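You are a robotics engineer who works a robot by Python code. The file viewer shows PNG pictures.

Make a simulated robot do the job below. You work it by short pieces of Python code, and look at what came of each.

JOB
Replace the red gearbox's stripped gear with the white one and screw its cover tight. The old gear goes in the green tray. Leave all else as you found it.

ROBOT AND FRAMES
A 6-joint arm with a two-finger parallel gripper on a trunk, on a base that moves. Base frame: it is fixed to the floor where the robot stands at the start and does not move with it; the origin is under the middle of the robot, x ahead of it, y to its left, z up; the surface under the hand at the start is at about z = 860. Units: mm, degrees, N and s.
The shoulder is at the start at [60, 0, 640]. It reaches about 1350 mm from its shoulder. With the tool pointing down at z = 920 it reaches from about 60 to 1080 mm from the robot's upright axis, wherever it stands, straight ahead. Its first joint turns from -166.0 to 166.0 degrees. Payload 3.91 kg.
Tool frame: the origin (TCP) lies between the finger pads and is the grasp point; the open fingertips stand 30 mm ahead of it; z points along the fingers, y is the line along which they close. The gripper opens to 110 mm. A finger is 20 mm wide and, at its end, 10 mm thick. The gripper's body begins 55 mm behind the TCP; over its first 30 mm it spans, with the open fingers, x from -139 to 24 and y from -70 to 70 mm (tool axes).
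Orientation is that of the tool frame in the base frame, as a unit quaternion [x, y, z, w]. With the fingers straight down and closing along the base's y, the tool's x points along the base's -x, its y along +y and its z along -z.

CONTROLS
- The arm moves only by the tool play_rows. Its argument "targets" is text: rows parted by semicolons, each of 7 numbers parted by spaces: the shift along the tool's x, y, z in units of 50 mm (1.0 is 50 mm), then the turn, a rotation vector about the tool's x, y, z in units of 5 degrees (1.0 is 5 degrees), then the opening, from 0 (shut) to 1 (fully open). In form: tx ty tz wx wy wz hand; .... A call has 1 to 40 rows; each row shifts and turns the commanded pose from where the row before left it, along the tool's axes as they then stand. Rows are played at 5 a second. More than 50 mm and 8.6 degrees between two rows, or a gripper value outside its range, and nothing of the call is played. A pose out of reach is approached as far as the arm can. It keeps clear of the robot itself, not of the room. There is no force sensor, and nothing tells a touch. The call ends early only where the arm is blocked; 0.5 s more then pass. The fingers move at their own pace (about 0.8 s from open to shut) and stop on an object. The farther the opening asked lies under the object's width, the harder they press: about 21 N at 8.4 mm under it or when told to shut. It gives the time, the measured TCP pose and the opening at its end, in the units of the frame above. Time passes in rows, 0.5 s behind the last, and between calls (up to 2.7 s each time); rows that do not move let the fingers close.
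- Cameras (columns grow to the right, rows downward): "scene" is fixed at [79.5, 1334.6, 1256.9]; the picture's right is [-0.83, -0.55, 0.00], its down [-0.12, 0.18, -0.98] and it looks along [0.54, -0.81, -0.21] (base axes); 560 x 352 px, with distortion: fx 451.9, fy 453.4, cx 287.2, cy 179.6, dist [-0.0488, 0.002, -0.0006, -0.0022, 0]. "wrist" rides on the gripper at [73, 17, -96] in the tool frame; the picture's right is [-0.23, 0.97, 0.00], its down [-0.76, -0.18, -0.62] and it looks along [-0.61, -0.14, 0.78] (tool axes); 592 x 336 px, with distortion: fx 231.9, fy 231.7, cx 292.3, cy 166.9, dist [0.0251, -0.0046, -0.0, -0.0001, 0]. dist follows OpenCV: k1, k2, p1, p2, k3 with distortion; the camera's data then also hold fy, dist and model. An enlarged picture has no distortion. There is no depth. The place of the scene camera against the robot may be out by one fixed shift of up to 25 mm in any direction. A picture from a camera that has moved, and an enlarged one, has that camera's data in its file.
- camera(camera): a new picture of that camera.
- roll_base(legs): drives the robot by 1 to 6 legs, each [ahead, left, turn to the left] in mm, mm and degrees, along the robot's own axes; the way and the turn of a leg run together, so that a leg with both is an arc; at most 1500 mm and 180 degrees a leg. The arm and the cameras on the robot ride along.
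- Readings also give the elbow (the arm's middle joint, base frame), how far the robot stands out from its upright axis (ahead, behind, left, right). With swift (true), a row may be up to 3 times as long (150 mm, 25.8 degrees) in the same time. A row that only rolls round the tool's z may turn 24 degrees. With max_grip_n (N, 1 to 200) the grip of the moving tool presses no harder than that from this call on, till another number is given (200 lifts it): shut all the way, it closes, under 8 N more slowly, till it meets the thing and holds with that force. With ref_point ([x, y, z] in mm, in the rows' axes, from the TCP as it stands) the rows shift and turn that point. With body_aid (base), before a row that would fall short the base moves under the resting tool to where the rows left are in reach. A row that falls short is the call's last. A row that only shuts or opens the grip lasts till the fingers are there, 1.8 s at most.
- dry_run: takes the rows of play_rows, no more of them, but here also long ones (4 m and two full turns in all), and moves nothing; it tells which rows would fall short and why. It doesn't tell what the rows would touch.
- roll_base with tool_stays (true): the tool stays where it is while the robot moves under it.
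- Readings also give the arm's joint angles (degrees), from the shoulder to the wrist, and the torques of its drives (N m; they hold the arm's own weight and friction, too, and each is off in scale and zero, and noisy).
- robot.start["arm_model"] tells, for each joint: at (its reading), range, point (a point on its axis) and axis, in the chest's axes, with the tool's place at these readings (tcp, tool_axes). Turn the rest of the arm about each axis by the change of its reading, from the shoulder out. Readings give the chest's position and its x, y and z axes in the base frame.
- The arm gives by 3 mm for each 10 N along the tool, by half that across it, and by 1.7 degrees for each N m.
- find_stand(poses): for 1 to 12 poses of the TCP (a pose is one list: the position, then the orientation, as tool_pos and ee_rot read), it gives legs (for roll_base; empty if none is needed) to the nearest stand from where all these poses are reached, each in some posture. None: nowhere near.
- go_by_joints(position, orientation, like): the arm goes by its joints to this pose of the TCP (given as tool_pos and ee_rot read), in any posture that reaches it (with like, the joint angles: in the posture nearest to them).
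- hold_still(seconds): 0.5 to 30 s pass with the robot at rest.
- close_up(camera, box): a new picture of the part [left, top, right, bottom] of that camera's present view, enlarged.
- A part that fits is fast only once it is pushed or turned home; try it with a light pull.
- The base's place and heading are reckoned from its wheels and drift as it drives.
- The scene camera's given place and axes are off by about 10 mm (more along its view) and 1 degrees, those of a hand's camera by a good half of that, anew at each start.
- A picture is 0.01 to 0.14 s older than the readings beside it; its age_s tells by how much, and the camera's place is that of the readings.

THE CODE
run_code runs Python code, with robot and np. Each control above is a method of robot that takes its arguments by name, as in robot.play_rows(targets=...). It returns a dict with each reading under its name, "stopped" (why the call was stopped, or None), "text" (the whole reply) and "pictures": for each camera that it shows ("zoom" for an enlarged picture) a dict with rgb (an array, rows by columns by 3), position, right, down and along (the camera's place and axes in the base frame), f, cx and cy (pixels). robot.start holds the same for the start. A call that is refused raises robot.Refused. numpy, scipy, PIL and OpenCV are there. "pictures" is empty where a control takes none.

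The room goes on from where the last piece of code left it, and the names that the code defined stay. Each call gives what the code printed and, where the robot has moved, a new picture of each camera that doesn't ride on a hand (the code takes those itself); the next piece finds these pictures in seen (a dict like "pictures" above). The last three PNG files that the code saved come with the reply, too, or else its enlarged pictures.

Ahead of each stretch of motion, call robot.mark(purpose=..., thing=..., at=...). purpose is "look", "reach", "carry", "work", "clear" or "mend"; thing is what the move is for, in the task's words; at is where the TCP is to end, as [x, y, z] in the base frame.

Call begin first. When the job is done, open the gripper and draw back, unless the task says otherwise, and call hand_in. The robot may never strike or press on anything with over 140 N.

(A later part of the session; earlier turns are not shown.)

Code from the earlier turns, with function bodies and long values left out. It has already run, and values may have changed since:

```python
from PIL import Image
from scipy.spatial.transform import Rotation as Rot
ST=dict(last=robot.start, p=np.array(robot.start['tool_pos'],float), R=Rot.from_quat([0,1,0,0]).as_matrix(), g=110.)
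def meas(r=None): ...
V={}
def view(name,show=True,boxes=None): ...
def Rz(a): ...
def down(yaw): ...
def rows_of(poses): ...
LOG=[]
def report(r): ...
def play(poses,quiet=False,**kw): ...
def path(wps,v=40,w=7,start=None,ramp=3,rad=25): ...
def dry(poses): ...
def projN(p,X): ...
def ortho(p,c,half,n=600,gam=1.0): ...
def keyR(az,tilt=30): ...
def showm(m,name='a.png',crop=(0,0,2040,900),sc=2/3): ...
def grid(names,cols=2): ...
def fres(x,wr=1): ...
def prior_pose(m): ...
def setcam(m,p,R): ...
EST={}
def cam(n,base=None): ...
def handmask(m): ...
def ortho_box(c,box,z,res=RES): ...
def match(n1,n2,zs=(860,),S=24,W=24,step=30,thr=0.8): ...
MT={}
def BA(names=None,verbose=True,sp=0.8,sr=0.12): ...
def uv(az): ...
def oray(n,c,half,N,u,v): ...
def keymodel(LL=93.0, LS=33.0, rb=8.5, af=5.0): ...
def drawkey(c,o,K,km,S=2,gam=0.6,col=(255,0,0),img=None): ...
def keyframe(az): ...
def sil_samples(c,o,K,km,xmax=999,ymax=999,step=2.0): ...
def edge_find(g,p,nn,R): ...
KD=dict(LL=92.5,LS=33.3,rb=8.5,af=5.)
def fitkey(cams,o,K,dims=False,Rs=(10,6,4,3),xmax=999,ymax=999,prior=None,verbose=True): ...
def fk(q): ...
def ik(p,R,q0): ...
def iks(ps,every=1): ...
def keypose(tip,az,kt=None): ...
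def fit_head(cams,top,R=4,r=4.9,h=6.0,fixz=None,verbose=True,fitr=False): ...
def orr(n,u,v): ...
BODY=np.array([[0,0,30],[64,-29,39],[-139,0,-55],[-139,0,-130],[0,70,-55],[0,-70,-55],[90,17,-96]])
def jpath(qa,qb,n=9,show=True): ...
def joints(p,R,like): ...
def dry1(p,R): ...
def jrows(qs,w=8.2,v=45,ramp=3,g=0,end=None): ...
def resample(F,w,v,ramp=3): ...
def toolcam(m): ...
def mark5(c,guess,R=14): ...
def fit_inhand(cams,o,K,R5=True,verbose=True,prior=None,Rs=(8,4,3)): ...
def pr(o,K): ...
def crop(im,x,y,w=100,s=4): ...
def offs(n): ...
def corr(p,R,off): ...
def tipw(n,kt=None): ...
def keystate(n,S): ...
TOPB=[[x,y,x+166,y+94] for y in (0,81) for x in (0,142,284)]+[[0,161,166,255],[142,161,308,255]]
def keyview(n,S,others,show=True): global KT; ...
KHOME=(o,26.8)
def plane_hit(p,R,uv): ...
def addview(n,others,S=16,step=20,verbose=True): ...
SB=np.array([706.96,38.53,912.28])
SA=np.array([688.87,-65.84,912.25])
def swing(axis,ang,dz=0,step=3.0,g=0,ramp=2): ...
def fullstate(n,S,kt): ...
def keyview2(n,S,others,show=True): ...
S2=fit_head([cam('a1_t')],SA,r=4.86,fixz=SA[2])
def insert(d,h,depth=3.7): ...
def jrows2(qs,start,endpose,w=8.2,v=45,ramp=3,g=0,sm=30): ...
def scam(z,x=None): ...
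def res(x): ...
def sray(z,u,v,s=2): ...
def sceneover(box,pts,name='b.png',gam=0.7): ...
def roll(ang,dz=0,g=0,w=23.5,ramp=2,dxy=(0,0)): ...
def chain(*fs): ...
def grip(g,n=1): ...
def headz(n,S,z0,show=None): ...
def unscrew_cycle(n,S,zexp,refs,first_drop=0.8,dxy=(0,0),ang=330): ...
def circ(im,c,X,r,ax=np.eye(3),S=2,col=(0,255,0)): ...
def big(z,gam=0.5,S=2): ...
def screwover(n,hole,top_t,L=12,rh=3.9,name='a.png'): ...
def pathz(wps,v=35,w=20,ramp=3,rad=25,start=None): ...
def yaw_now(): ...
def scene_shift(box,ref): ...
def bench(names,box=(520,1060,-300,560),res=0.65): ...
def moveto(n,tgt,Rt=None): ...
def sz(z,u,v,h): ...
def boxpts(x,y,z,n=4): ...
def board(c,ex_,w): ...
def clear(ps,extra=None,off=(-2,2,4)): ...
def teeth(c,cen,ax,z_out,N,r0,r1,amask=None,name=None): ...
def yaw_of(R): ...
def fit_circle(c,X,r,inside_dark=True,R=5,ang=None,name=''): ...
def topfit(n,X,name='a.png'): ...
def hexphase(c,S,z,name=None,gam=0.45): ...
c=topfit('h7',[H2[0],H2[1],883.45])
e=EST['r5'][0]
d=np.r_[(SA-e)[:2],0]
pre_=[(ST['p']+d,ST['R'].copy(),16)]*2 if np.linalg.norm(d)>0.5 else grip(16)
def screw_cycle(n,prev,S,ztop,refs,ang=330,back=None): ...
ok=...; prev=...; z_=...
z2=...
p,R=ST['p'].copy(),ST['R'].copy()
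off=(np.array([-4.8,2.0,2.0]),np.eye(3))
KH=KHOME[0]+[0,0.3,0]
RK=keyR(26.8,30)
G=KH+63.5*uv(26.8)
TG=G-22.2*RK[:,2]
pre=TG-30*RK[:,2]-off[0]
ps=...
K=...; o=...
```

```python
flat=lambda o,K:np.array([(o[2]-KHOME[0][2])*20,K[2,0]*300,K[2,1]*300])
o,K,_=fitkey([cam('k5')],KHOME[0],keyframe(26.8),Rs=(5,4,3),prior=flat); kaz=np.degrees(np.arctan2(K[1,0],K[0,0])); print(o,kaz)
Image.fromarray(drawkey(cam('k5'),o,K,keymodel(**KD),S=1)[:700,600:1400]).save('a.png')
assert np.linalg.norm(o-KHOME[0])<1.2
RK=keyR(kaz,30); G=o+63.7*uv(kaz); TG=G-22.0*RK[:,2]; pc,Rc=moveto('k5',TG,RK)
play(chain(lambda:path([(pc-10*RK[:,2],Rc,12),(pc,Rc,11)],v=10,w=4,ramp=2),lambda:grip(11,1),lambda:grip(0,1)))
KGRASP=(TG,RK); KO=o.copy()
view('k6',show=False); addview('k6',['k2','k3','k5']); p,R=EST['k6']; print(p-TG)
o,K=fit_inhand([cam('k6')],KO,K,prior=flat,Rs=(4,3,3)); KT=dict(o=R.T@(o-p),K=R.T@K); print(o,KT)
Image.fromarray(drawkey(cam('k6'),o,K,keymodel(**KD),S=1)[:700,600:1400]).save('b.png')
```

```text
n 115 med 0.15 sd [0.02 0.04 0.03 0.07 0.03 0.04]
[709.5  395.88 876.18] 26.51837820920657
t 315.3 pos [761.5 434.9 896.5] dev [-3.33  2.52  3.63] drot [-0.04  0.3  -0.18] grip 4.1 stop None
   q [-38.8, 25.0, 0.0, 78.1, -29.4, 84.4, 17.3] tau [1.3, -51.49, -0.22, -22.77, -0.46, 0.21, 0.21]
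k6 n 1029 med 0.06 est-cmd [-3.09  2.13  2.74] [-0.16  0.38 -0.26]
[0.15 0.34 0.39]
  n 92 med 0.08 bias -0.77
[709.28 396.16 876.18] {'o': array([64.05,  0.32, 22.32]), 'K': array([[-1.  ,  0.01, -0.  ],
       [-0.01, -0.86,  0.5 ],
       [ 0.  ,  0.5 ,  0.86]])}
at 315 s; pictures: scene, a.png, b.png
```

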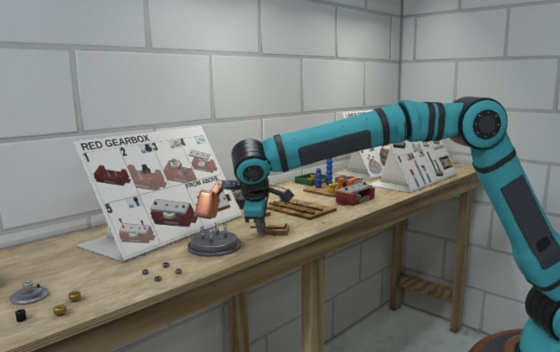

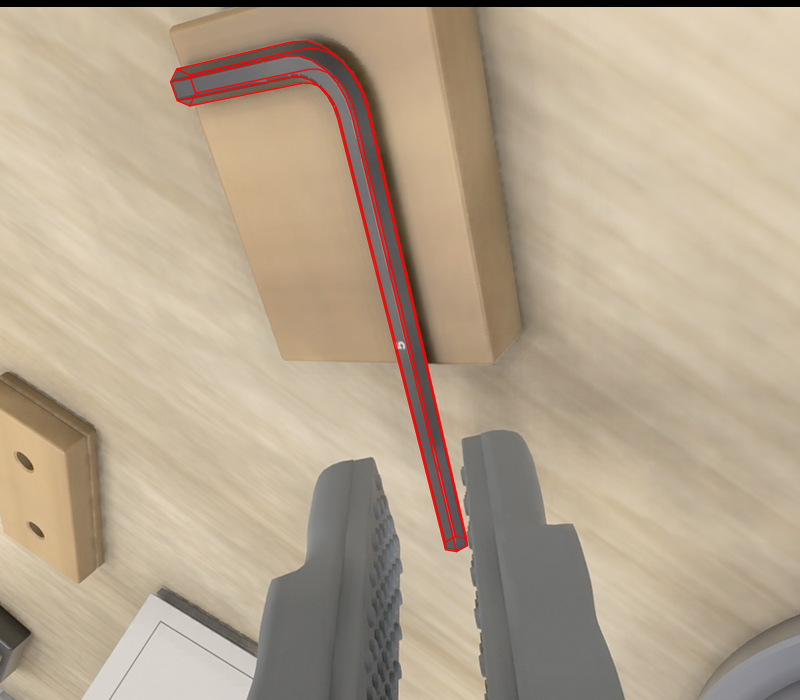

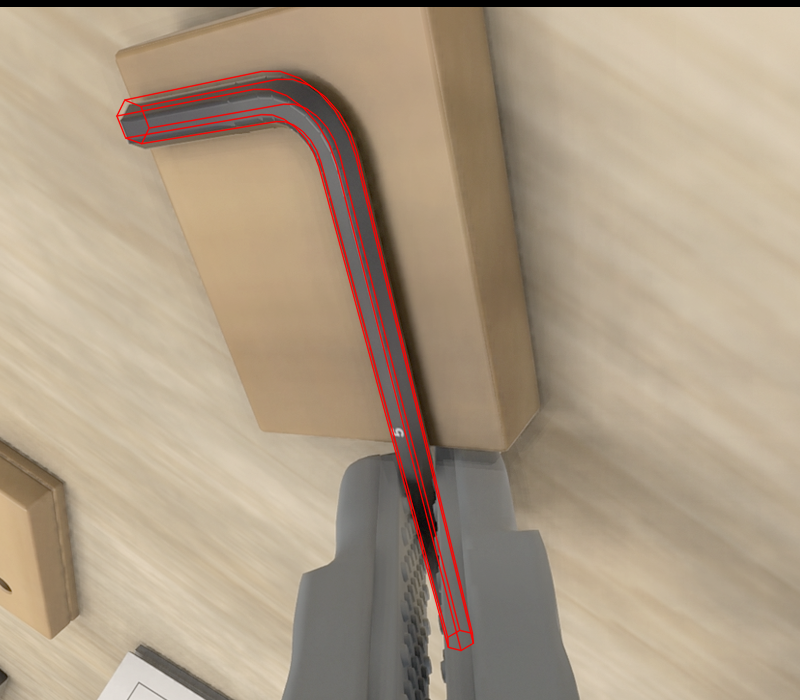

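```python
o,K=fit_inhand([cam('k6')],o+0.9*uv(kaz),keyframe(kaz+0.2),prior=flat,Rs=(4,3,3)); KT=dict(o=R.T@(o-p),K=R.T@K); print(o,KT)
Image.fromarray(drawkey(cam('k6'),o,K,keymodel(**KD),S=1)[:700,600:1400]).save('b.png')
offK=(np.array([-5.0,1.8,2.6]),Rz(-0.2))
pE,RE=corr(*keypose(SB+[0,0,4],-160),offK)
q0,_=ik(ST['p'],ST['R'],ST['last']['joint angles']); q1,_=ik(ST['p']+[0,0,55],ST['R'],q0)
q4,_=ik(pE,RE,[-21,0,0,114,119,-79,21]); q3,_=ik(pE+[0,0,55],RE,q4); q2=np.array([-29,11,0,88,15,35,15.])
print(q0,q1,q3,q4)
go=jrows2([q0,q1,q2,q3,q4],(ST['p'],ST['R']),(pE,RE))
for p_,R_,g in go[::2]+go[-3:]:
    Bp=BODY@R_.T+p_; print(p_.round(0),'tip',Bp[1].round(0),'orange',Bp[2].round(0),'minz',Bp[:,2].min().round(0))
clear(go,np.array([[64,-29,39]])); dry(go)
```

```text
n 110 med 0.07 bias -0.23
[709.84 396.55 876.18] {'o': array([63.37,  0.4 , 22.27]), 'K': array([[-1.  ,  0.  , -0.  ],
       [-0.01, -0.86,  0.5 ],
       [-0.  ,  0.5 ,  0.86]])}
[-38.48  25.73   0.    77.92 -29.47  83.7   16.98] [-38.47  25.12   0.    73.08 -29.29  88.44  14.3 ] [-20.78  -1.94   0.   109.2  119.4  -81.89  14.87] [-20.79  -0.52   0.   113.64 118.54 -79.06  20.07]
[765. 433. 908.] tip [728. 364. 888.] orange [877. 520. 956.] minz 882.0
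[768. 437. 945.] tip [732. 372. 914.] orange [ 876.  516. 1010.] minz 914.0
[772. 446. 953.] tip [739. 393. 903.] orange [ 876.  504. 1044.] minz 903.0
[777. 453. 975.] tip [747. 416. 910.] orange [ 876.  479. 1085.] minz 910.0
[ 785.  450. 1009.] tip [759. 434. 934.] orange [ 874.  439. 1129.] minz 934.0
[ 796.  442. 1045.] tip [776. 448. 968.] orange [ 871.  392. 1165.] minz 968.0
[ 811.  434. 1077.] tip [ 800.  460. 1002.] orange [ 868.  348. 1186.] minz 1002.0
[ 826.  408. 1107.] tip [ 825.  451. 1039.] orange [ 859.  292. 1196.] minz 1039.0
[ 838.  365. 1128.] tip [ 850.  419. 1070.] orange [ 842.  231. 1193.] minz 1070.0
[ 842.  310. 1137.] tip [ 868.  369. 1090.] orange [ 813.  169. 1178.] minz 1074.0
[ 835.  248. 1134.] tip [ 876.  306. 1095.] orange [ 773.  114. 1154.] minz 1068.0
[ 816.  186. 1118.] tip [ 869.  236. 1085.] orange [ 723.   69. 1123.] minz 1054.0
[ 783.  128. 1092.] tip [ 846.  167. 1061.] orange [ 663.   39. 1092.] minz 1035.0
[ 737.   80. 1061.] tip [ 806.  106. 1027.] orange [ 599.   24. 1065.] minz 1013.0
[ 680.   46. 1029.] tip [749.  57. 989.] orange [ 533.   24. 1047.] minz 989.0
[646.  33. 973.] tip [713.  38. 928.] orange [ 500.   30. 1001.] minz 928.0
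[ 651.   35. 1002.] tip [718.  40. 958.] orange [ 504.   29. 1029.] minz 958.0
[646.  33. 973.] tip [713.  38. 928.] orange [ 500.   30. 1001.] minz 928.0
[646.  33. 958.] tip [712.  37. 913.] orange [499.  29. 986.] minz 913.0
clearance {'hoses': (215, 31), 'liner': (371, 31), 'red': (65, 0), 'tall': (224, 28), 'short': (187, 28), 'back': (261, 22), 'right': (912, 31)}
32 would fall short: row 17, 18, 19, 20, 21, 22, 23, 24, 25, 26 (row 17: the arm can't take that pose from this posture; short by 24.0 mm and 8.0 degrees; another posture of the arm reaches the last pose; with body_aid the robot looks for a place from which the rows are in reach)
at 315 s; pictures: scene, b.png
```

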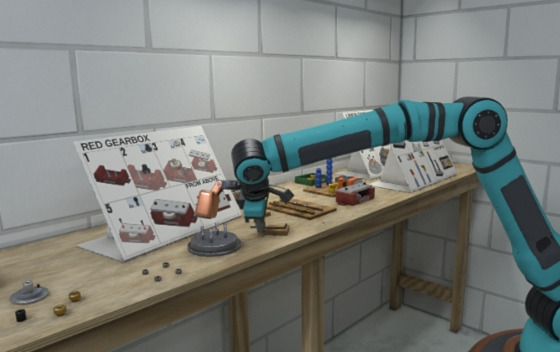

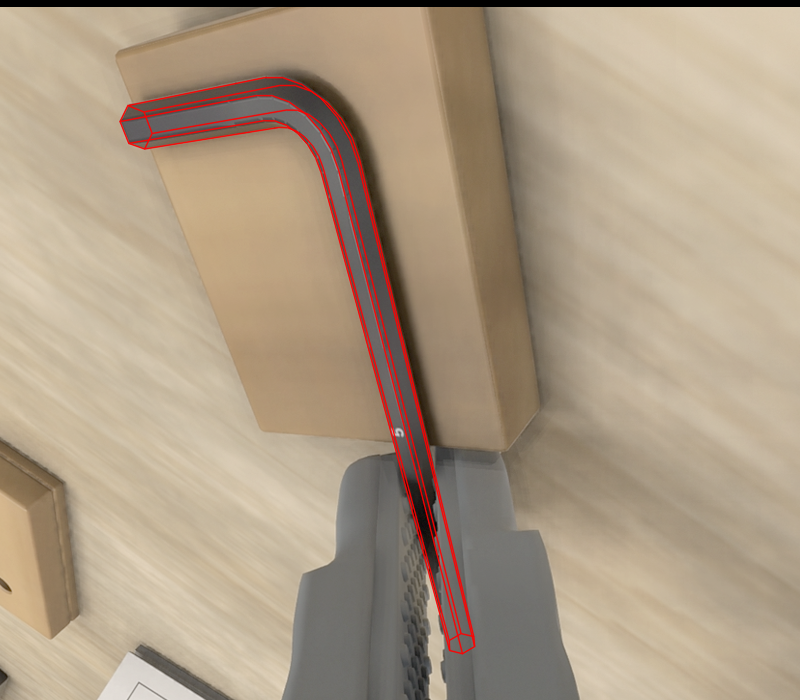

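```python
def dryt(poses):
    rows,_,_=rows_of(poses[:40]); return robot.dry_run(targets='; '.join(rows))['text']
q3,_=ik(pE+[0,0,60],RE,q4); q3b,_=ik(pE+[0,0,22],RE,q4)
ext=[(*corr(*keypose(SB+[0,0,-3],az),offK),0) for az in(-160,-200,-160)]+[(*corr(*keypose(SA+[0,0,-3],az),offK),0) for az in(-118,)]
good=None
for q2 in([-27,9,0,90,10,40,15.],[-27,9,0,90,0,45,15.],[-29,11,0,88,0,38,15.],[-27,9,0,90,-10,45,15.],[-27,9,0,90,20,42,15.]):
    go=jrows2([q0,q1,np.array(q2),q3,q3b],(ST['p'],ST['R']),(pE+[0,0,22],RE),w=8.3)
    t=dryt(go+ext); print(q2,len(go),t[:90])
    if t.startswith('every'): good=go; break
if good:
    go=good+[(pE+[0,0,z],RE,0) for z in(12,5,1.5,0)]
    print(min((BODY@R_.T+p_)[:,2].min() for p_,R_,g in go[3:-4])); clear(go,np.array([[64,-29,39]])); iks(go,3)
```

```text
[-27, 9, 0, 90, 10, 40, 15.0] 31 would fall short: row 16, 17, 18, 19, 20, 21, 22, 23, 24, 25, 26, 27, 28, 29, 30, 31, 32, 
[-27, 9, 0, 90, 0, 45, 15.0] 31 would fall short: row 16, 17, 18, 19, 20, 21, 22, 23, 24, 25, 26, 27, 28, 29, 30, 31, 32, 
[-29, 11, 0, 88, 0, 38, 15.0] 32 every row is in reach
910.8434816090529
clearance {'hoses': (215, 35), 'liner': (371, 35), 'red': (65, 0), 'tall': (224, 28), 'short': (188, 28), 'back': (260, 22), 'right': (912, 31)}
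0 [765. 433. 907.] [-38.  26.   0.  77. -29.  85.  16.] dq 1.0 wrist [ 718.  524. 1085.] 
3 [777. 429. 953.] [-36.  21.   0.  78. -20.  73.  15.] dq 7.0 wrist [ 711.  466. 1144.] 
6 [791. 423. 987.] [-32.  15.   0.  84.  -8.  52.  15.] dq 7.0 wrist [ 693.  389. 1164.] 
9 [ 803.  418. 1037.] [-29.  10.   0.  89.   6.  32.  15.] dq 6.0 wrist [ 673.  335. 1172.] 
12 [ 818.  416. 1083.] [-27.   8.   0.  92.  23.  15.  15.] dq 6.0 wrist [ 662.  312. 1166.] 
15 [ 834.  375. 1125.] [-26.   7.   0.  95.  40.  -3.  15.] dq 6.0 wrist [ 650.  291. 1159.] 
18 [ 840.  302. 1147.] [-25.   5.   0.  98.  57. -19.  15.] dq 6.0 wrist [ 638.  271. 1152.] 
21 [ 826.  213. 1139.] [-24.   3.   0. 101.  74. -36.  15.] dq 6.0 wrist [ 625.  251. 1145.] 
24 [ 785.  128. 1105.] [-23.   1.   0. 104.  90. -53.  15.] dq 5.0 wrist [ 611.  232. 1137.] 
27 [ 716.   63. 1057.] [-22.  -1.   0. 107. 106. -69.  14.] dq 5.0 wrist [ 597.  213. 1128.] 
30 [646.  33. 994.] [-21.  -1.   0. 111. 119. -81.  17.] dq 2.0 wrist [ 585.  199. 1098.] 
33 [646.  33. 963.] [-21.  -1.   0. 113. 119. -79.  20.] dq 1.0 wrist [ 585.  199. 1066.] 
35 [646.  33. 958.] [-21.  -1.   0. 114. 119. -79.  20.] dq 0.0 wrist [ 585.  199. 1061.]
at 315 s; pictures: scene
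```

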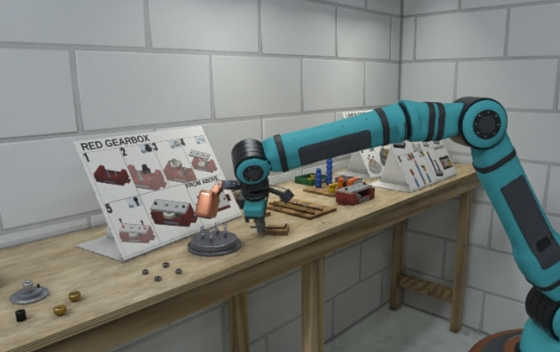

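```python
go=good+[(pE+[0,0,z],RE,0) for z in(13,9,8)]
robot.mark(purpose='carry',thing='hex key to the left cover screw',at=list(pE))
play(go)
view('f1',show=False,boxes=TOPB); addview('f1',['b4','b5','b2','b1'])
o,K=fit_inhand([toolcam(V['f1'])],KT['o'],KT['K'],prior=pr); print('inhand',o,Rot.from_matrix(K@KT['K'].T).as_rotvec(degrees=True),'tip',o+KD['LS']*K[:,1],KT['o']+KD['LS']*KT['K'][:,1])
kt=dict(o=o,K=K); keystate('f1',SB); print(tipw('f1',kt)[0]-SB)
c=topfit('f1',SB); S2=fit_head([c],SB,r=4.86,fixz=SB[2])
Image.fromarray(np.hstack([hexphase(c,S2,912.3),drawkey(toolcam(V['f1']),o,K,keymodel(**KD),S=1)[:480,550:1200]])).save('a.png')
```

```text
t 319.1 pos [ 828.1  385.5 1121.9] dev [182.28 352.36 156.01] drot [-45.81  -4.33 105.7 ] grip 4.1 stop None
   q [-26.6, 6.1, 0.0, 94.8, 23.8, 0.7, 28.3] tau [1.0, -34.64, -0.26, -23.89, 0.16, -1.23, 0.11]
NO MATCHES
  n 160 med 0.16 bias 0.27
inhand [63.46  0.35 22.4 ] [ 0.24 -0.15 -0.14] tip [ 63.48 -28.26  38.96] [ 63.51 -28.14  38.95]
tip-screw [129.97 387.54 141.52] az -54.2 short dir(deg) [ 31.76 -17.7 ]
[130.01 387.45 141.44]
Traceback (most recent call last):
  File "code92", line 7, in <module>
    c=topfit('f1',SB); S2=fit_head([c],SB,r=4.86,fixz=SB[2])
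                          ~~~~~~~~^^^^^^^^^^^^^^^^^^^^^^^^^^
  File "code21", line 24, in fit_head
    s=least_squares(res,np.zeros(4),loss='soft_l1',f_scale=0.5); top=top+s.x[:3]; r+=s.x[3]
  File "code21", line 20, in res
    X=top+x[:3]+(r+x[3])*L[:,:3]; X[:,2]+=L[:,3]
                         ~^^^^^^
IndexError: too many indices for array: array is 1-dimensional, but 2 were indexed
at 319 s; pictures: scene, 1015_zoom.png, 1016_zoom.png, 1017_zoom.png
```

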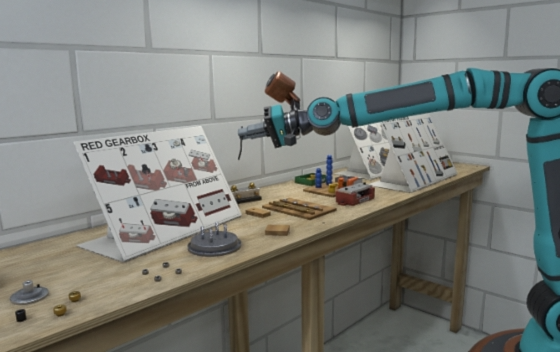

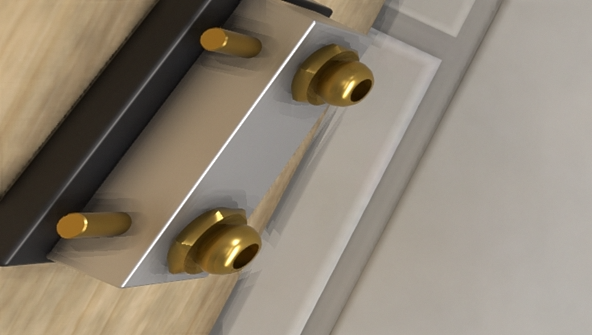

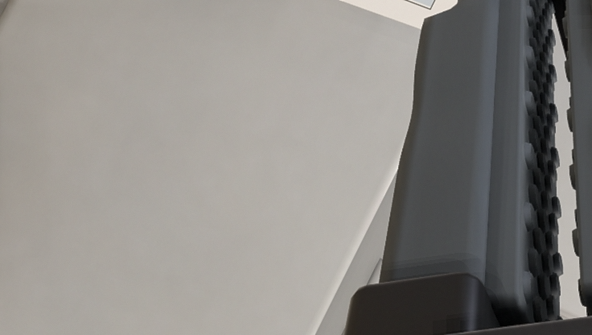

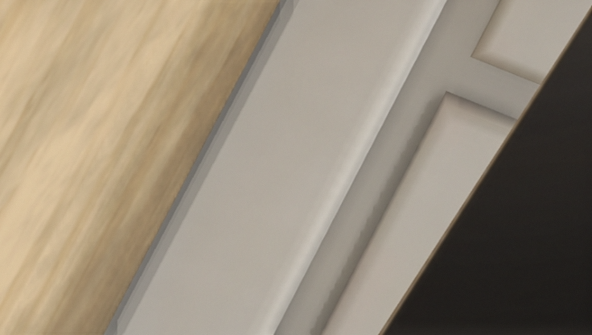

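```python
print(ST['last']['text'])
EST.pop('f1',None); [MT.pop(k) for k in list(MT) if 'f1' in k]
pn,Rn=prior_pose(V['f1']); print(pn)
for i in range(12,18): print(i,go[i][0],Rot.from_matrix(Rn@go[i][1].T).as_rotvec(degrees=True))
def play(poses,quiet=False,**kw):
    for i in range(0,len(poses),40):
        rows,p,R=rows_of(poses[i:i+40])
        r=robot.play_rows(targets='; '.join(rows),**kw)
        ST['last']=r; ST['p'],ST['R'],ST['g']=p,R,poses[i:i+40][-1][2]
        far=np.linalg.norm(np.array(r['tool_pos'])-p)>14
        if not quiet or r['stopped'] or far: report(r)
        if r['stopped'] or far:
            print(r['text']); ST['p'],ST['R']=meas(r); raise RuntimeError('ended early')
    return r
ST['p'],ST['R']=pn.copy(),Rn.copy()
pH,RH=keypose(SB+[0,0,45],-160); qn=np.array(ST['last']['joint angles']); qH,_=ik(pH,RH,q4); print(qH,jpath(qn,qH))
```

```text
time_s: 319.1
tool_pos: [828.1, 385.5, 1121.9]
ee_rot: [0.17, 0.757, 0.401, 0.487]
gripper_width: 4.1
joint angles: [-26.6, 6.1, 0.0, 94.8, 23.8, 0.7, 28.3]
joint torques: [1.0, -34.64, -0.26, -23.89, 0.16, -1.23, 0.11]
elbow: [157.6, 47.5, 1223.5]
out of reach, approached as far as the arm can: row 16 (row 16: the arm can't take that pose from this posture; short by 12.0 mm and 4.0 degrees)
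joints allow a turn about the tool's z of: [210.0, -300.0]
robot x, y, heading: [-0.3, 2.1, 0.1]
stands out: [860.0, 305.0, 415.0, 305.0]
chest position: [61.0, 0.1, 638.1]
chest axes: [[1.0, 0.0, -0.0034], [0.0, 1.0, -0.0012], [0.0034, 0.0012, 1.0]]
[ 828.91  385.11 1121.63]
12 [ 818.08  416.33 1083.38] [ 16.15  -4.41 -10.4 ]
13 [ 823.78  406.83 1098.83] [ 9.43 -2.41 -6.47]
14 [ 829.22  392.98 1113.07] [ 2.96 -0.64 -2.04]
15 [ 834.02  375.08 1125.45] [-3.23  0.92  2.85]
16 [ 837.72  353.56 1135.42] [-9.11  2.26  8.17]
17 [ 839.92  328.95 1142.57] [-14.64   3.37  13.9 ]
[ 824.  384. 1126.] off 0.0 minz 1058.0 maxx 850.0 miny 236.0
[ 829.  352. 1146.] off 33.0 minz 1088.0 maxx 857.0 miny 194.0
[ 832.  307. 1156.] off 64.0 minz 1089.0 maxx 861.0 miny 154.0
[ 828.  253. 1154.] off 89.0 minz 1083.0 maxx 870.0 miny 117.0
[ 814.  196. 1139.] off 101.0 minz 1069.0 maxx 867.0 miny 74.0
[ 788.  140. 1112.] off 99.0 minz 1047.0 maxx 851.0 miny 43.0
[ 750.   93. 1077.] off 81.0 minz 1021.0 maxx 819.0 miny 26.0
[ 700.   57. 1039.] off 47.0 minz 994.0 maxx 771.0 miny 22.0
[ 641.   35. 1001.] off 0.0 minz 957.0 maxx 707.0 miny 11.0
[-21.14  -2.02   0.   110.5  119.38 -81.75  16.2 ] 101.32070043885982
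at 319 s; pictures: none, as the robot has not moved
```

```python
pH,RH=keypose(SB+[0,0,25],-160); qH,_=ik(pH,RH,q4)
robot.mark(purpose='carry',thing='hex key to the left cover screw',at=list(pH))
joints(pH,RH,qH); ST['g']=0
view('f1',show=False,boxes=TOPB); addview('f1',['b4','b5','b2','b1'])
o,K=fit_inhand([toolcam(V['f1'])],KT['o'],KT['K'],prior=pr); print('inhand',o,Rot.from_matrix(K@KT['K'].T).as_rotvec(degrees=True),'tip',o+KD['LS']*K[:,1],KT['o']+KD['LS']*KT['K'][:,1])
kt=dict(o=o,K=K); keystate('f1',SB); print(tipw('f1',kt)[0]-SB)
c=topfit('f1',SB); S2=fit_head([c],SB,r=4.86,fixz=SB[2])
Image.fromarray(np.hstack([hexphase(c,S2,912.3),drawkey(toolcam(V['f1']),o,K,keymodel(**KD),S=1)[:480,550:1200]])).save('a.png')
```

```text
Traceback (most recent call last):
  File "code94", line 3, in <module>
    joints(pH,RH,qH); ST['g']=0
    ~~~~~~^^^^^^^^^^
  File "code23", line 2, in joints
    r=robot.go_by_joints(position=[float(x) for x in p],orientation=[float(x) for x in Rot.from_matrix(R).as_quat()],like=[float(x) for x in like])
Refused: it found no way there; nothing moved
at 319 s; pictures: scene
```

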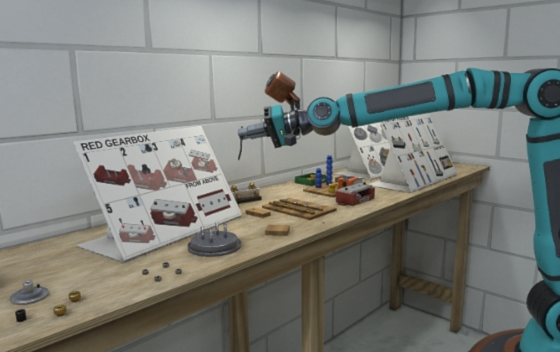

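```python
qn=np.array(ST['last']['joint angles']); q1=qn.copy(); q1[5]=-14; q1[4]+=2
pH,RH=keypose(SB+[0,0,25],-160); qH,_=ik(pH,RH,q4); pH2,RH2=keypose(SB+[0,0,65],-160); qH2,_=ik(pH2,RH2,q4)
go=jrows2([qn,q1,qH2,qH],(ST['p'],ST['R']),(pH,RH),w=8.0,ramp=2,sm=20)
ext=[(*keypose(SB+[0,0,-3],az),0) for az in(-160,-200,-160)]+[(*keypose(SA+[0,0,-3],az),0) for az in(-118,)]
iks(go,2); clear(go,np.array([[64,-29,39]]),off=(0,0,0)); print(dryt(go+ext))
```

```text
0 [ 833.  381. 1134.] [-26.   7.   0.  95.  22.  -3.  30.] dq 4.0 wrist [ 649.  294. 1164.] 
2 [ 841.  351. 1176.] [-26.   6.   0.  95.  30. -17.  28.] dq 6.0 wrist [ 646.  289. 1162.] 
4 [ 839.  299. 1186.] [-25.   5.   0.  97.  44. -27.  26.] dq 7.0 wrist [ 637.  275. 1157.] 
6 [ 829.  239. 1181.] [-25.   4.   0.  99.  58. -37.  24.] dq 7.0 wrist [ 628.  261. 1152.] 
8 [ 811.  179. 1162.] [-24.   2.   0. 101.  71. -47.  22.] dq 7.0 wrist [ 618.  248. 1147.] 
10 [ 781.  125. 1131.] [-23.   1.   0. 103.  84. -56.  20.] dq 6.0 wrist [ 609.  235. 1141.] 
12 [ 741.   81. 1094.] [-22.  -0.   0. 105.  96. -66.  18.] dq 6.0 wrist [ 599.  223. 1135.] 
14 [ 691.   50. 1054.] [-22.  -1.   0. 107. 109. -75.  16.] dq 6.0 wrist [ 590.  211. 1130.] 
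16 [ 642.   35. 1003.] [-21.  -2.   0. 110. 119. -82.  16.] dq 4.0 wrist [ 581.  201. 1107.] 
17 [641.  35. 981.] [-21.  -2.   0. 112. 119. -81.  18.] dq 2.0 wrist [ 580.  201. 1085.] 
clearance {'hoses': (215, 17), 'liner': (377, 17), 'red': (150, 0), 'tall': (222, 15), 'short': (188, 14), 'back': (255, 8), 'right': (912, 16)}
every row is in reach
at 319 s; pictures: scene
```

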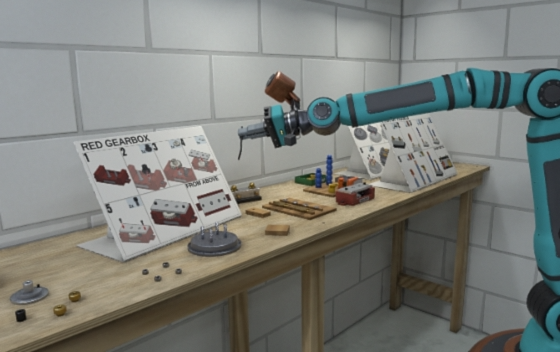

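```python
go=jrows2([qn,q1,qH2],(ST['p'],ST['R']),(pH2,RH2),w=8.0,ramp=2,sm=20); t=dryt(go+ext); print(t); assert t.startswith('every')
robot.mark(purpose='carry',thing='hex key to the left cover screw',at=list(pH2))
play(go)
view('f1',show=False,boxes=TOPB); addview('f1',['b4','b5','b2','b1'],S=20)
o,K=fit_inhand([toolcam(V['f1'])],KT['o'],KT['K'],prior=pr); print('inhand',o,Rot.from_matrix(K@KT['K'].T).as_rotvec(degrees=True),'tip',o+KD['LS']*K[:,1],KT['o']+KD['LS']*KT['K'][:,1])
kt=dict(o=o,K=K); keystate('f1',SB); print(tipw('f1',kt)[0]-SB)
c=topfit('f1',SB); S2=fit_head([c],SB,r=4.86,fixz=SB[2])
Image.fromarray(np.hstack([hexphase(c,S2,912.3),drawkey(toolcam(V['f1']),o,K,keymodel(**KD),S=1)[:480,350:1200]])).save('a.png')
```

```text
every row is in reach
t 323.2 pos [ 640.4   37.3 1021.8] dev [-0.42  2.36  0.31] drot [-0.12  0.02  0.  ] grip 4.1 stop None
   q [-21.5, -3.0, 0.0, 109.0, 119.6, -83.2, 14.5] tau [-0.14, -23.81, 0.83, -22.21, -0.84, -0.2, 0.09]
f1 n 976 med 0.08 est-cmd [-2.    1.48  0.57] [-0.04 -0.02 -0.03]
  n 163 med 0.08 bias 0.78
inhand [63.4   0.31 23.04] [ 1.25  0.01 -0.1 ] tip [ 63.5  -28.58  39.09] [ 63.51 -28.14  38.95]
tip-screw [-1.98  1.41 65.59] az -160.0 short dir(deg) [ 0.02 -0.04]
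[-2.04  1.5  65.13]
head [706.9   38.49 912.28] r 4.86 n 61 med 0.15
at 323 s; pictures: scene, a.png
```

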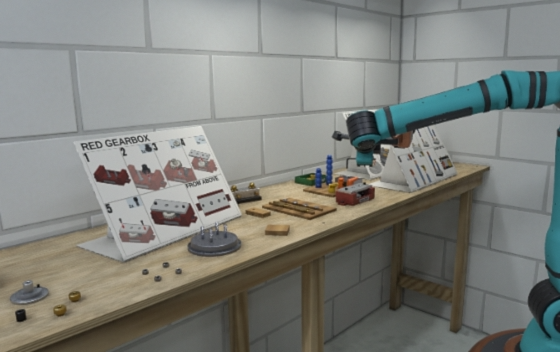

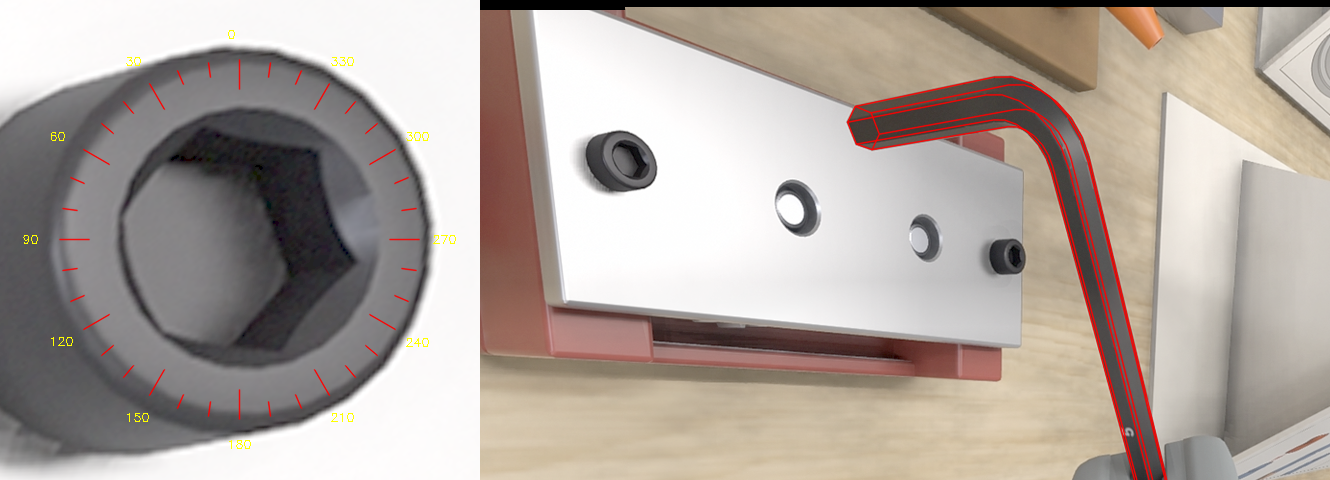

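```python
KT=kt
p,R=corr(*keypose(SB+[0,0,2.2],-160.5),offs('f1'))
robot.mark(purpose='work',thing='hex key into the left cover screw',at=list(p))
play(path([(p,R,0)],v=18,ramp=3))
kt=keyview('f2',SB,['f1','b4','b5']); keystate('f2',SB)
S2=fit_head([cam('f2_t')],SB,r=4.86,fixz=SB[2]); print(tipw('f2',kt)[0]-S2,tipw('f2')[0]-S2)
```

```text
t 325.4 pos [640.4  36.4 960.1] dev [-2.06  1.49  2.04] drot [ 0.08  0.15 -0.04] grip 4.1 stop None
   q [-21.5, -1.1, 0.0, 114.1, 117.8, -80.6, 21.1] tau [0.99, -23.35, 0.24, -21.76, -0.96, -0.34, 0.19]
f2 n 668 med 0.07 est-cmd [-2.4   0.96  1.2 ] [0.08 0.13 0.02]
  n 162 med 0.25 bias 0.67
  inhand [63.37  0.24 23.35] [-0.26  0.02 -0.02] tip [ 63.46 -28.58  39.53]
tip-screw [-0.51 -0.37  2.67] az -160.5 short dir(deg) [-0.15  0.12]
head [706.92  38.58 912.28] r 4.86 n 50 med 0.13
[-0.38 -0.79  2.45] [-0.48 -0.42  2.67]
at 325 s; pictures: scene, b.png
```

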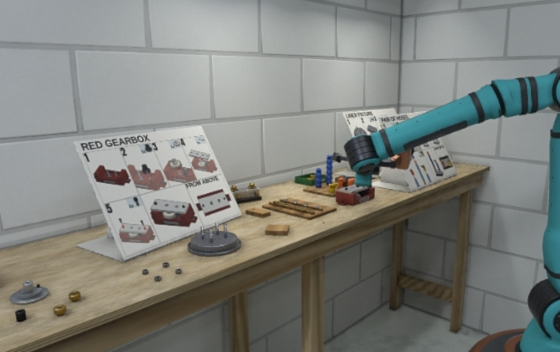

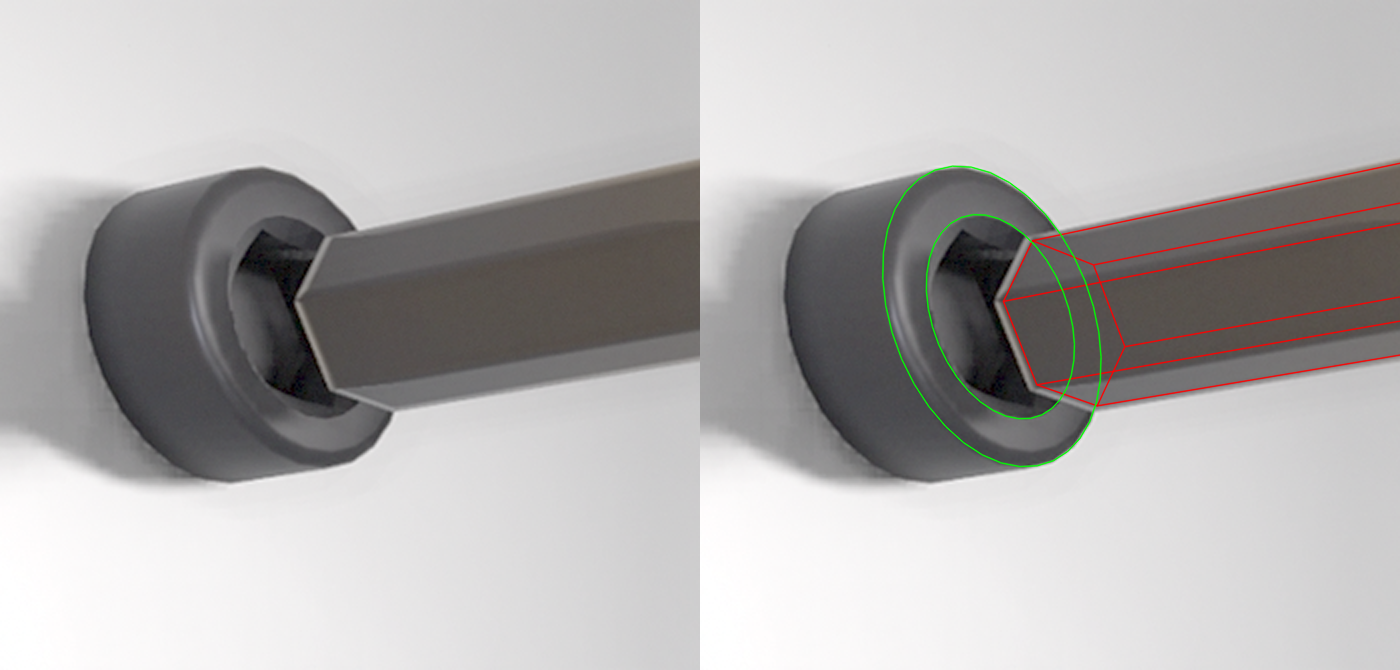

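```python
play(insert([0.47,0.5],2.6,depth=3.9))
kt=keyview2('f3',SB,['f2','b4','b5'])
```

```text
t 327.3 pos [640.3  36.3 953.4] dev [-2.63  0.89  1.84] drot [ 0.11 -0.01 -0.08] grip 4.1 stop None
   q [-21.5, -0.9, 0.0, 114.6, 117.7, -80.2, 21.9] tau [0.05, -22.51, 0.45, -20.54, -0.71, -0.01, -0.08]
f3 n 669 med 0.08 est-cmd [-2.42  0.48  1.11] [0.12 0.02 0.01]
  n 135 med 0.1 bias 0.8
  inhand [63.39  0.3  23.33] [1.21 0.29 0.06] tip [ 63.59 -28.92  38.76]
  key az -160.2 cmd az -160.5 tip-screw [-0.05  0.14 -3.94] short tilt [-0.3  1.4]
  offset along a/f/z [ 2.12 -1.26  1.11]
at 327 s; pictures: scene, b.png
```

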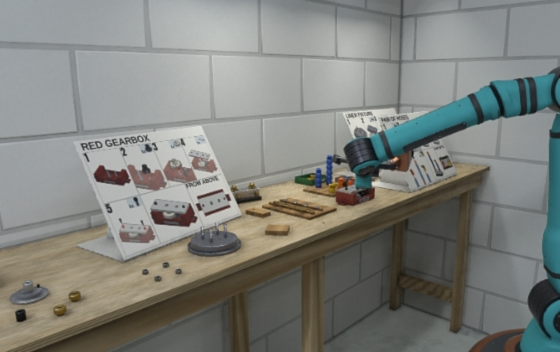

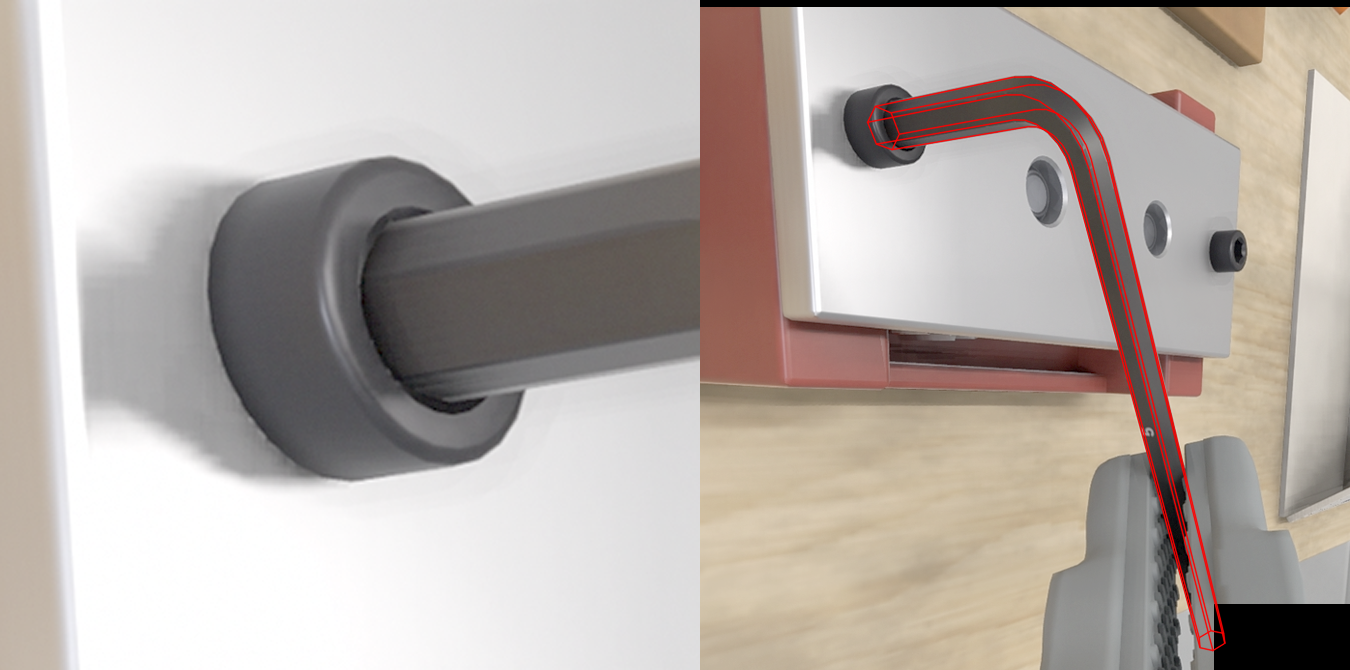

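```python
AX=SB-np.r_[offs('f3')[0][:2],0]
robot.mark(purpose='work',thing='tighten the left cover screw with the hex key',at=list(swing(AX,-15)[-1][0]))
play(swing(AX,-9,step=2.5))
kt=keyview2('f4',SB,['f3','b4','b5'])
```

```text
t 328.6 pos [641.3  46.8 952.5] dev [-2.03  0.96  0.94] drot [-0.28 -0.09 -0.04] grip 4.1 stop None
   q [-22.3, 2.2, 0.0, 111.4, 120.9, -88.2, 26.2] tau [-0.14, -26.22, 1.02, -21.34, -0.41, -0.11, 0.01]
f4 n 614 med 0.09 est-cmd [-2.61  0.82  0.73] [-0.24 -0.12 -0.02]
  n 135 med 0.1 bias 0.81
  inhand [63.43  0.39 23.21] [0.9  0.22 0.09] tip [ 63.63 -28.75  38.8 ]
  key az -169.3 cmd az -169.5 tip-screw [-0.07  0.05 -3.99] short tilt [0.1 0.7]
  offset along a/f/z [ 2.42 -1.29  0.73]
at 329 s; pictures: scene, b.png
```

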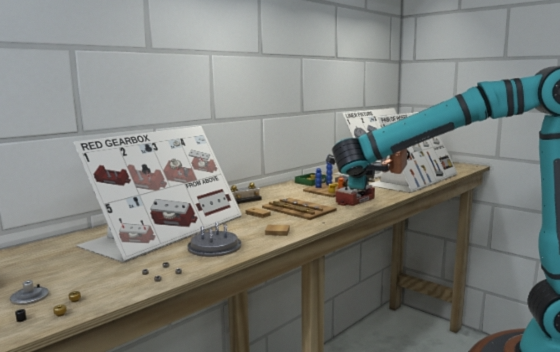

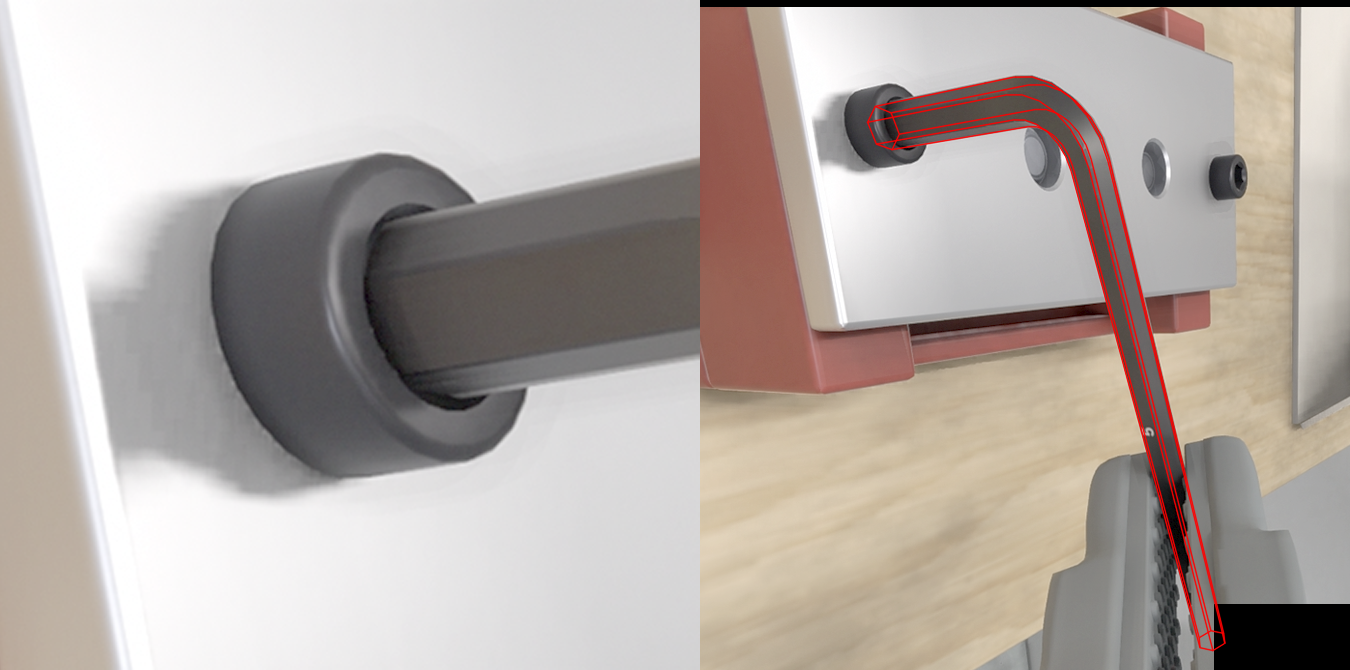

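```python
play(swing(AX,-6,step=2.5))
kt=keyview2('f5',SB,['f4','b4','b3'])
```

```text
t 329.7 pos [641.6  53.2 952.4] dev [-2.91  0.5   0.84] drot [-0.24  0.29  0.01] grip 4.1 stop None
   q [-22.3, 4.2, 0.0, 108.9, 123.5, -93.2, 28.5] tau [0.52, -27.7, 1.37, -19.83, -0.53, 0.09, 0.19]
f5 n 738 med 0.08 est-cmd [-2.35  0.42  0.99] [-0.11  0.21 -0.02]
  n 137 med 0.08 bias 0.82
  inhand [63.43  0.4  22.98] [1.07 0.47 0.09] tip [ 63.7  -28.79  38.48]
  key az -175.1 cmd az -175.5 tip-screw [-0.03  0.04 -3.99] short tilt [-0.  1.]
  offset along a/f/z [ 2.31 -0.6   0.99]
at 330 s; pictures: scene, b.png
```

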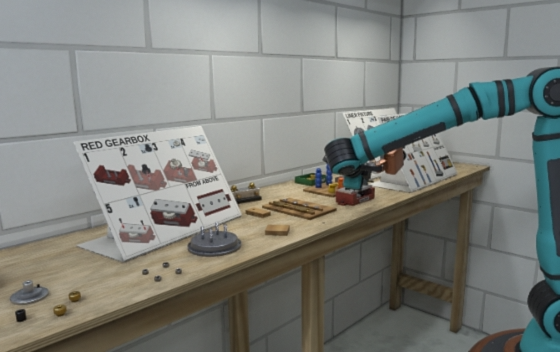

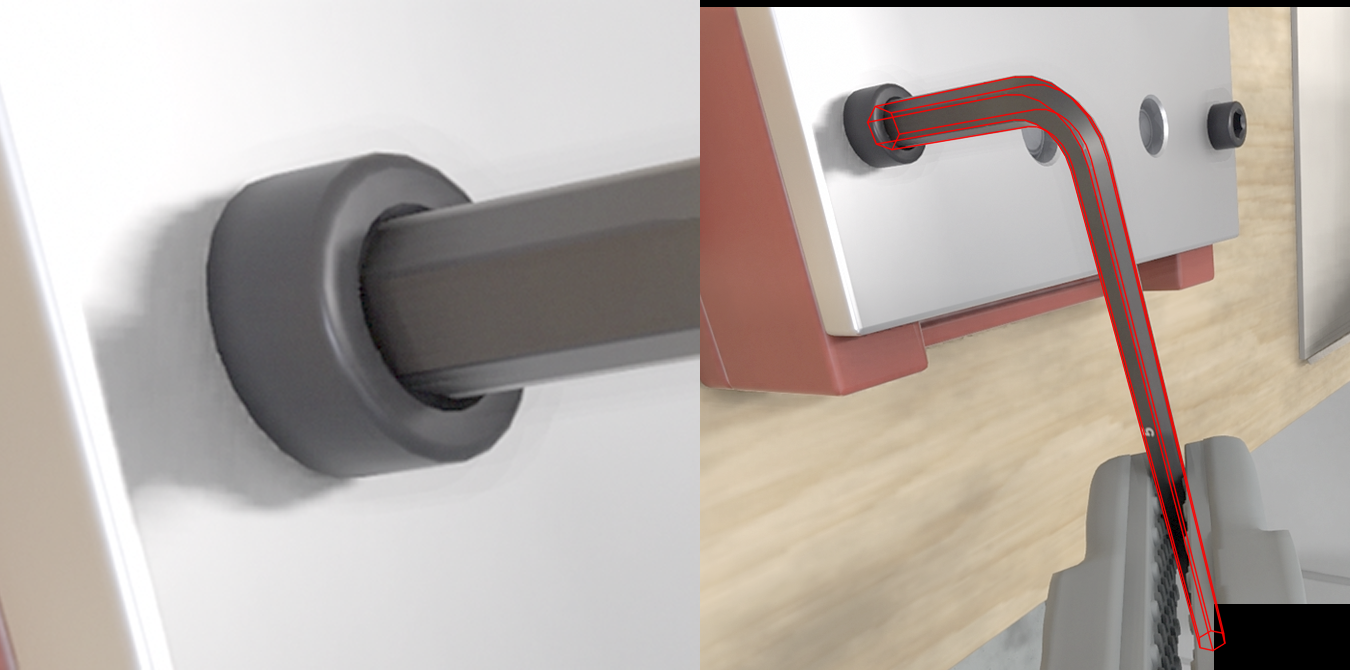

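```python
play(swing(AX,-8,step=2.5))
kt=keyview2('f6',SB,['f5','b4','b3'])
```

```text
t 331.2 pos [645.3  62.7 951.7] dev [-1.88  1.11  0.14] drot [-0.33  0.11 -0.25] grip 4.1 stop None
   q [-22.2, 6.9, 0.0, 105.9, 126.7, -99.4, 32.6] tau [-1.93, -29.1, -0.29, -19.18, 0.62, 0.05, 0.02]
f6 n 766 med 0.08 est-cmd [-2.54  0.48  0.38] [-0.41  0.09 -0.06]
  n 137 med 0.09 bias 0.76
  inhand [63.43  0.52 22.44] [0.63 0.93 0.17] tip [ 63.87 -28.54  38.17]
  key az 177.2 cmd az 176.5 tip-screw [ 0.07 -0.03 -3.97] short tilt [0.5 0.2]
  offset along a/f/z [ 2.56 -0.32  0.38]
at 331 s; pictures: scene, b.png
```

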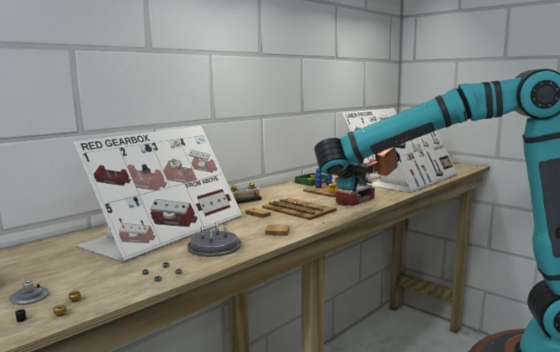

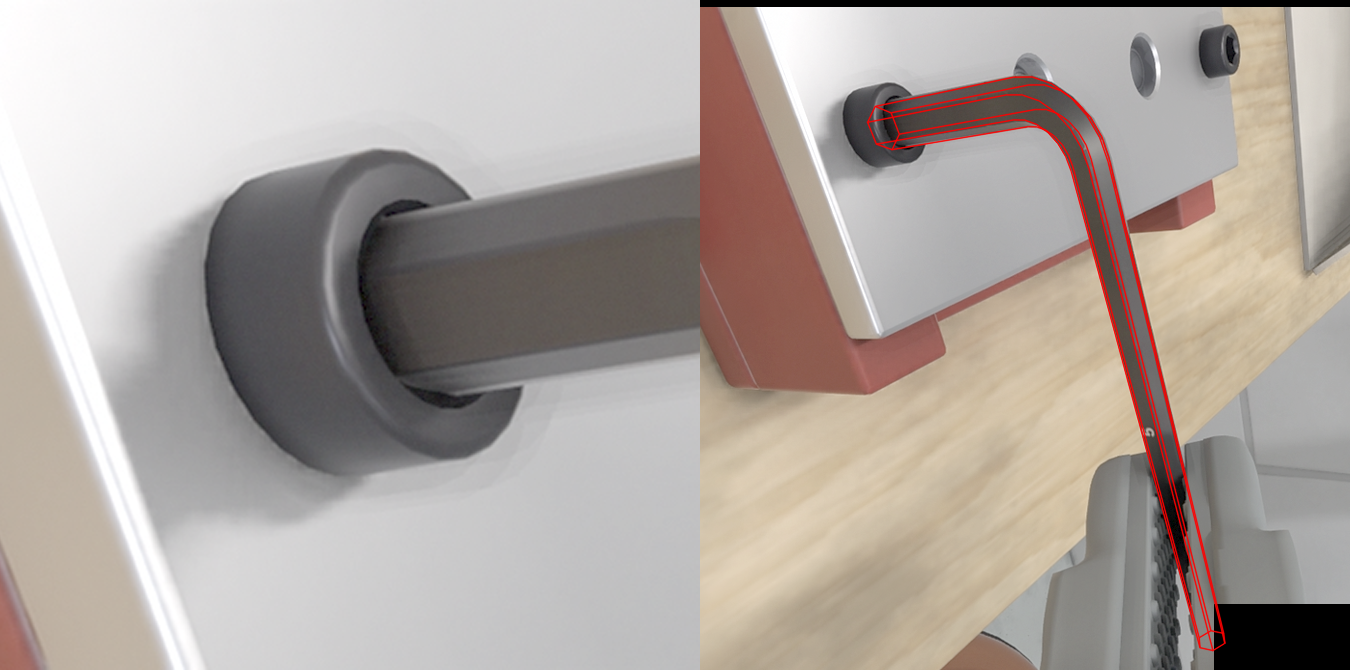

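```python
Image.fromarray(np.vstack([np.hstack([hexphase(cam(n+'_t'),SB,912.3,gam=0.4) for n in ns]) for ns in(('f2','f3','f4'),('f5','f6','b3'))])).save('a.png')
def wrench(n=None,q=None,tau=None):
    pass
for l in LOG[-12:]: print(l[4],l[5])
```

```text
[5.9, 4.0, 0.0, 98.9, 0.1, 77.3, -163.9] [-0.31, -29.13, 0.92, -21.5, 0.97, 0.18, 0.18]
[5.9, 4.0, 0.0, 99.0, -0.1, 77.4, -54.3] [-2.1, -27.31, 0.23, -24.91, 1.71, -1.83, 0.05]
[6.0, 4.0, 0.0, 98.9, 0.2, 77.1, -54.3] [1.35, -30.81, -0.72, -22.63, 0.63, 0.1, 0.17]
[6.1, 3.7, 0.0, 99.4, 0.3, 76.8, -164.2] [0.1, -30.07, -0.69, -21.86, 0.19, 0.32, 0.07]
[6.0, 3.9, 0.0, 99.4, 0.1, 76.8, 166.1] [0.94, -29.07, 0.47, -23.43, 0.35, -0.46, 0.38]
[5.8, 3.8, 0.0, 99.4, -0.2, 76.7, 166.1] [-0.11, -28.65, 0.66, -23.06, 0.83, -0.06, 0.21]
[5.9, 3.9, 0.0, 99.5, -0.1, 76.6, 166.1] [0.04, -29.52, 0.0, -21.71, 0.66, -0.5, 0.18]
[5.9, 3.9, 0.0, 99.7, -0.2, 76.5, 166.1] [0.01, -27.48, 0.81, -20.79, 0.92, 0.32, 0.26]
[5.9, 3.9, 0.0, 99.6, 0.0, 76.5, 166.0] [-0.18, -29.72, 0.1, -22.18, 0.6, 0.05, 0.07]
[-39.8, 25.2, 0.0, 75.1, -29.1, 87.6, 16.5] [2.21, -52.24, 0.04, -22.62, -0.4, 0.13, 0.15]
[-38.8, 25.0, 0.0, 78.1, -29.4, 84.4, 17.3] [1.3, -51.49, -0.22, -22.77, -0.46, 0.21, 0.21]
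[-26.6, 6.1, 0.0, 94.8, 23.8, 0.7, 28.3] [1.0, -34.64, -0.26, -23.89, 0.16, -1.23, 0.11]
at 331 s; pictures: a.png
```

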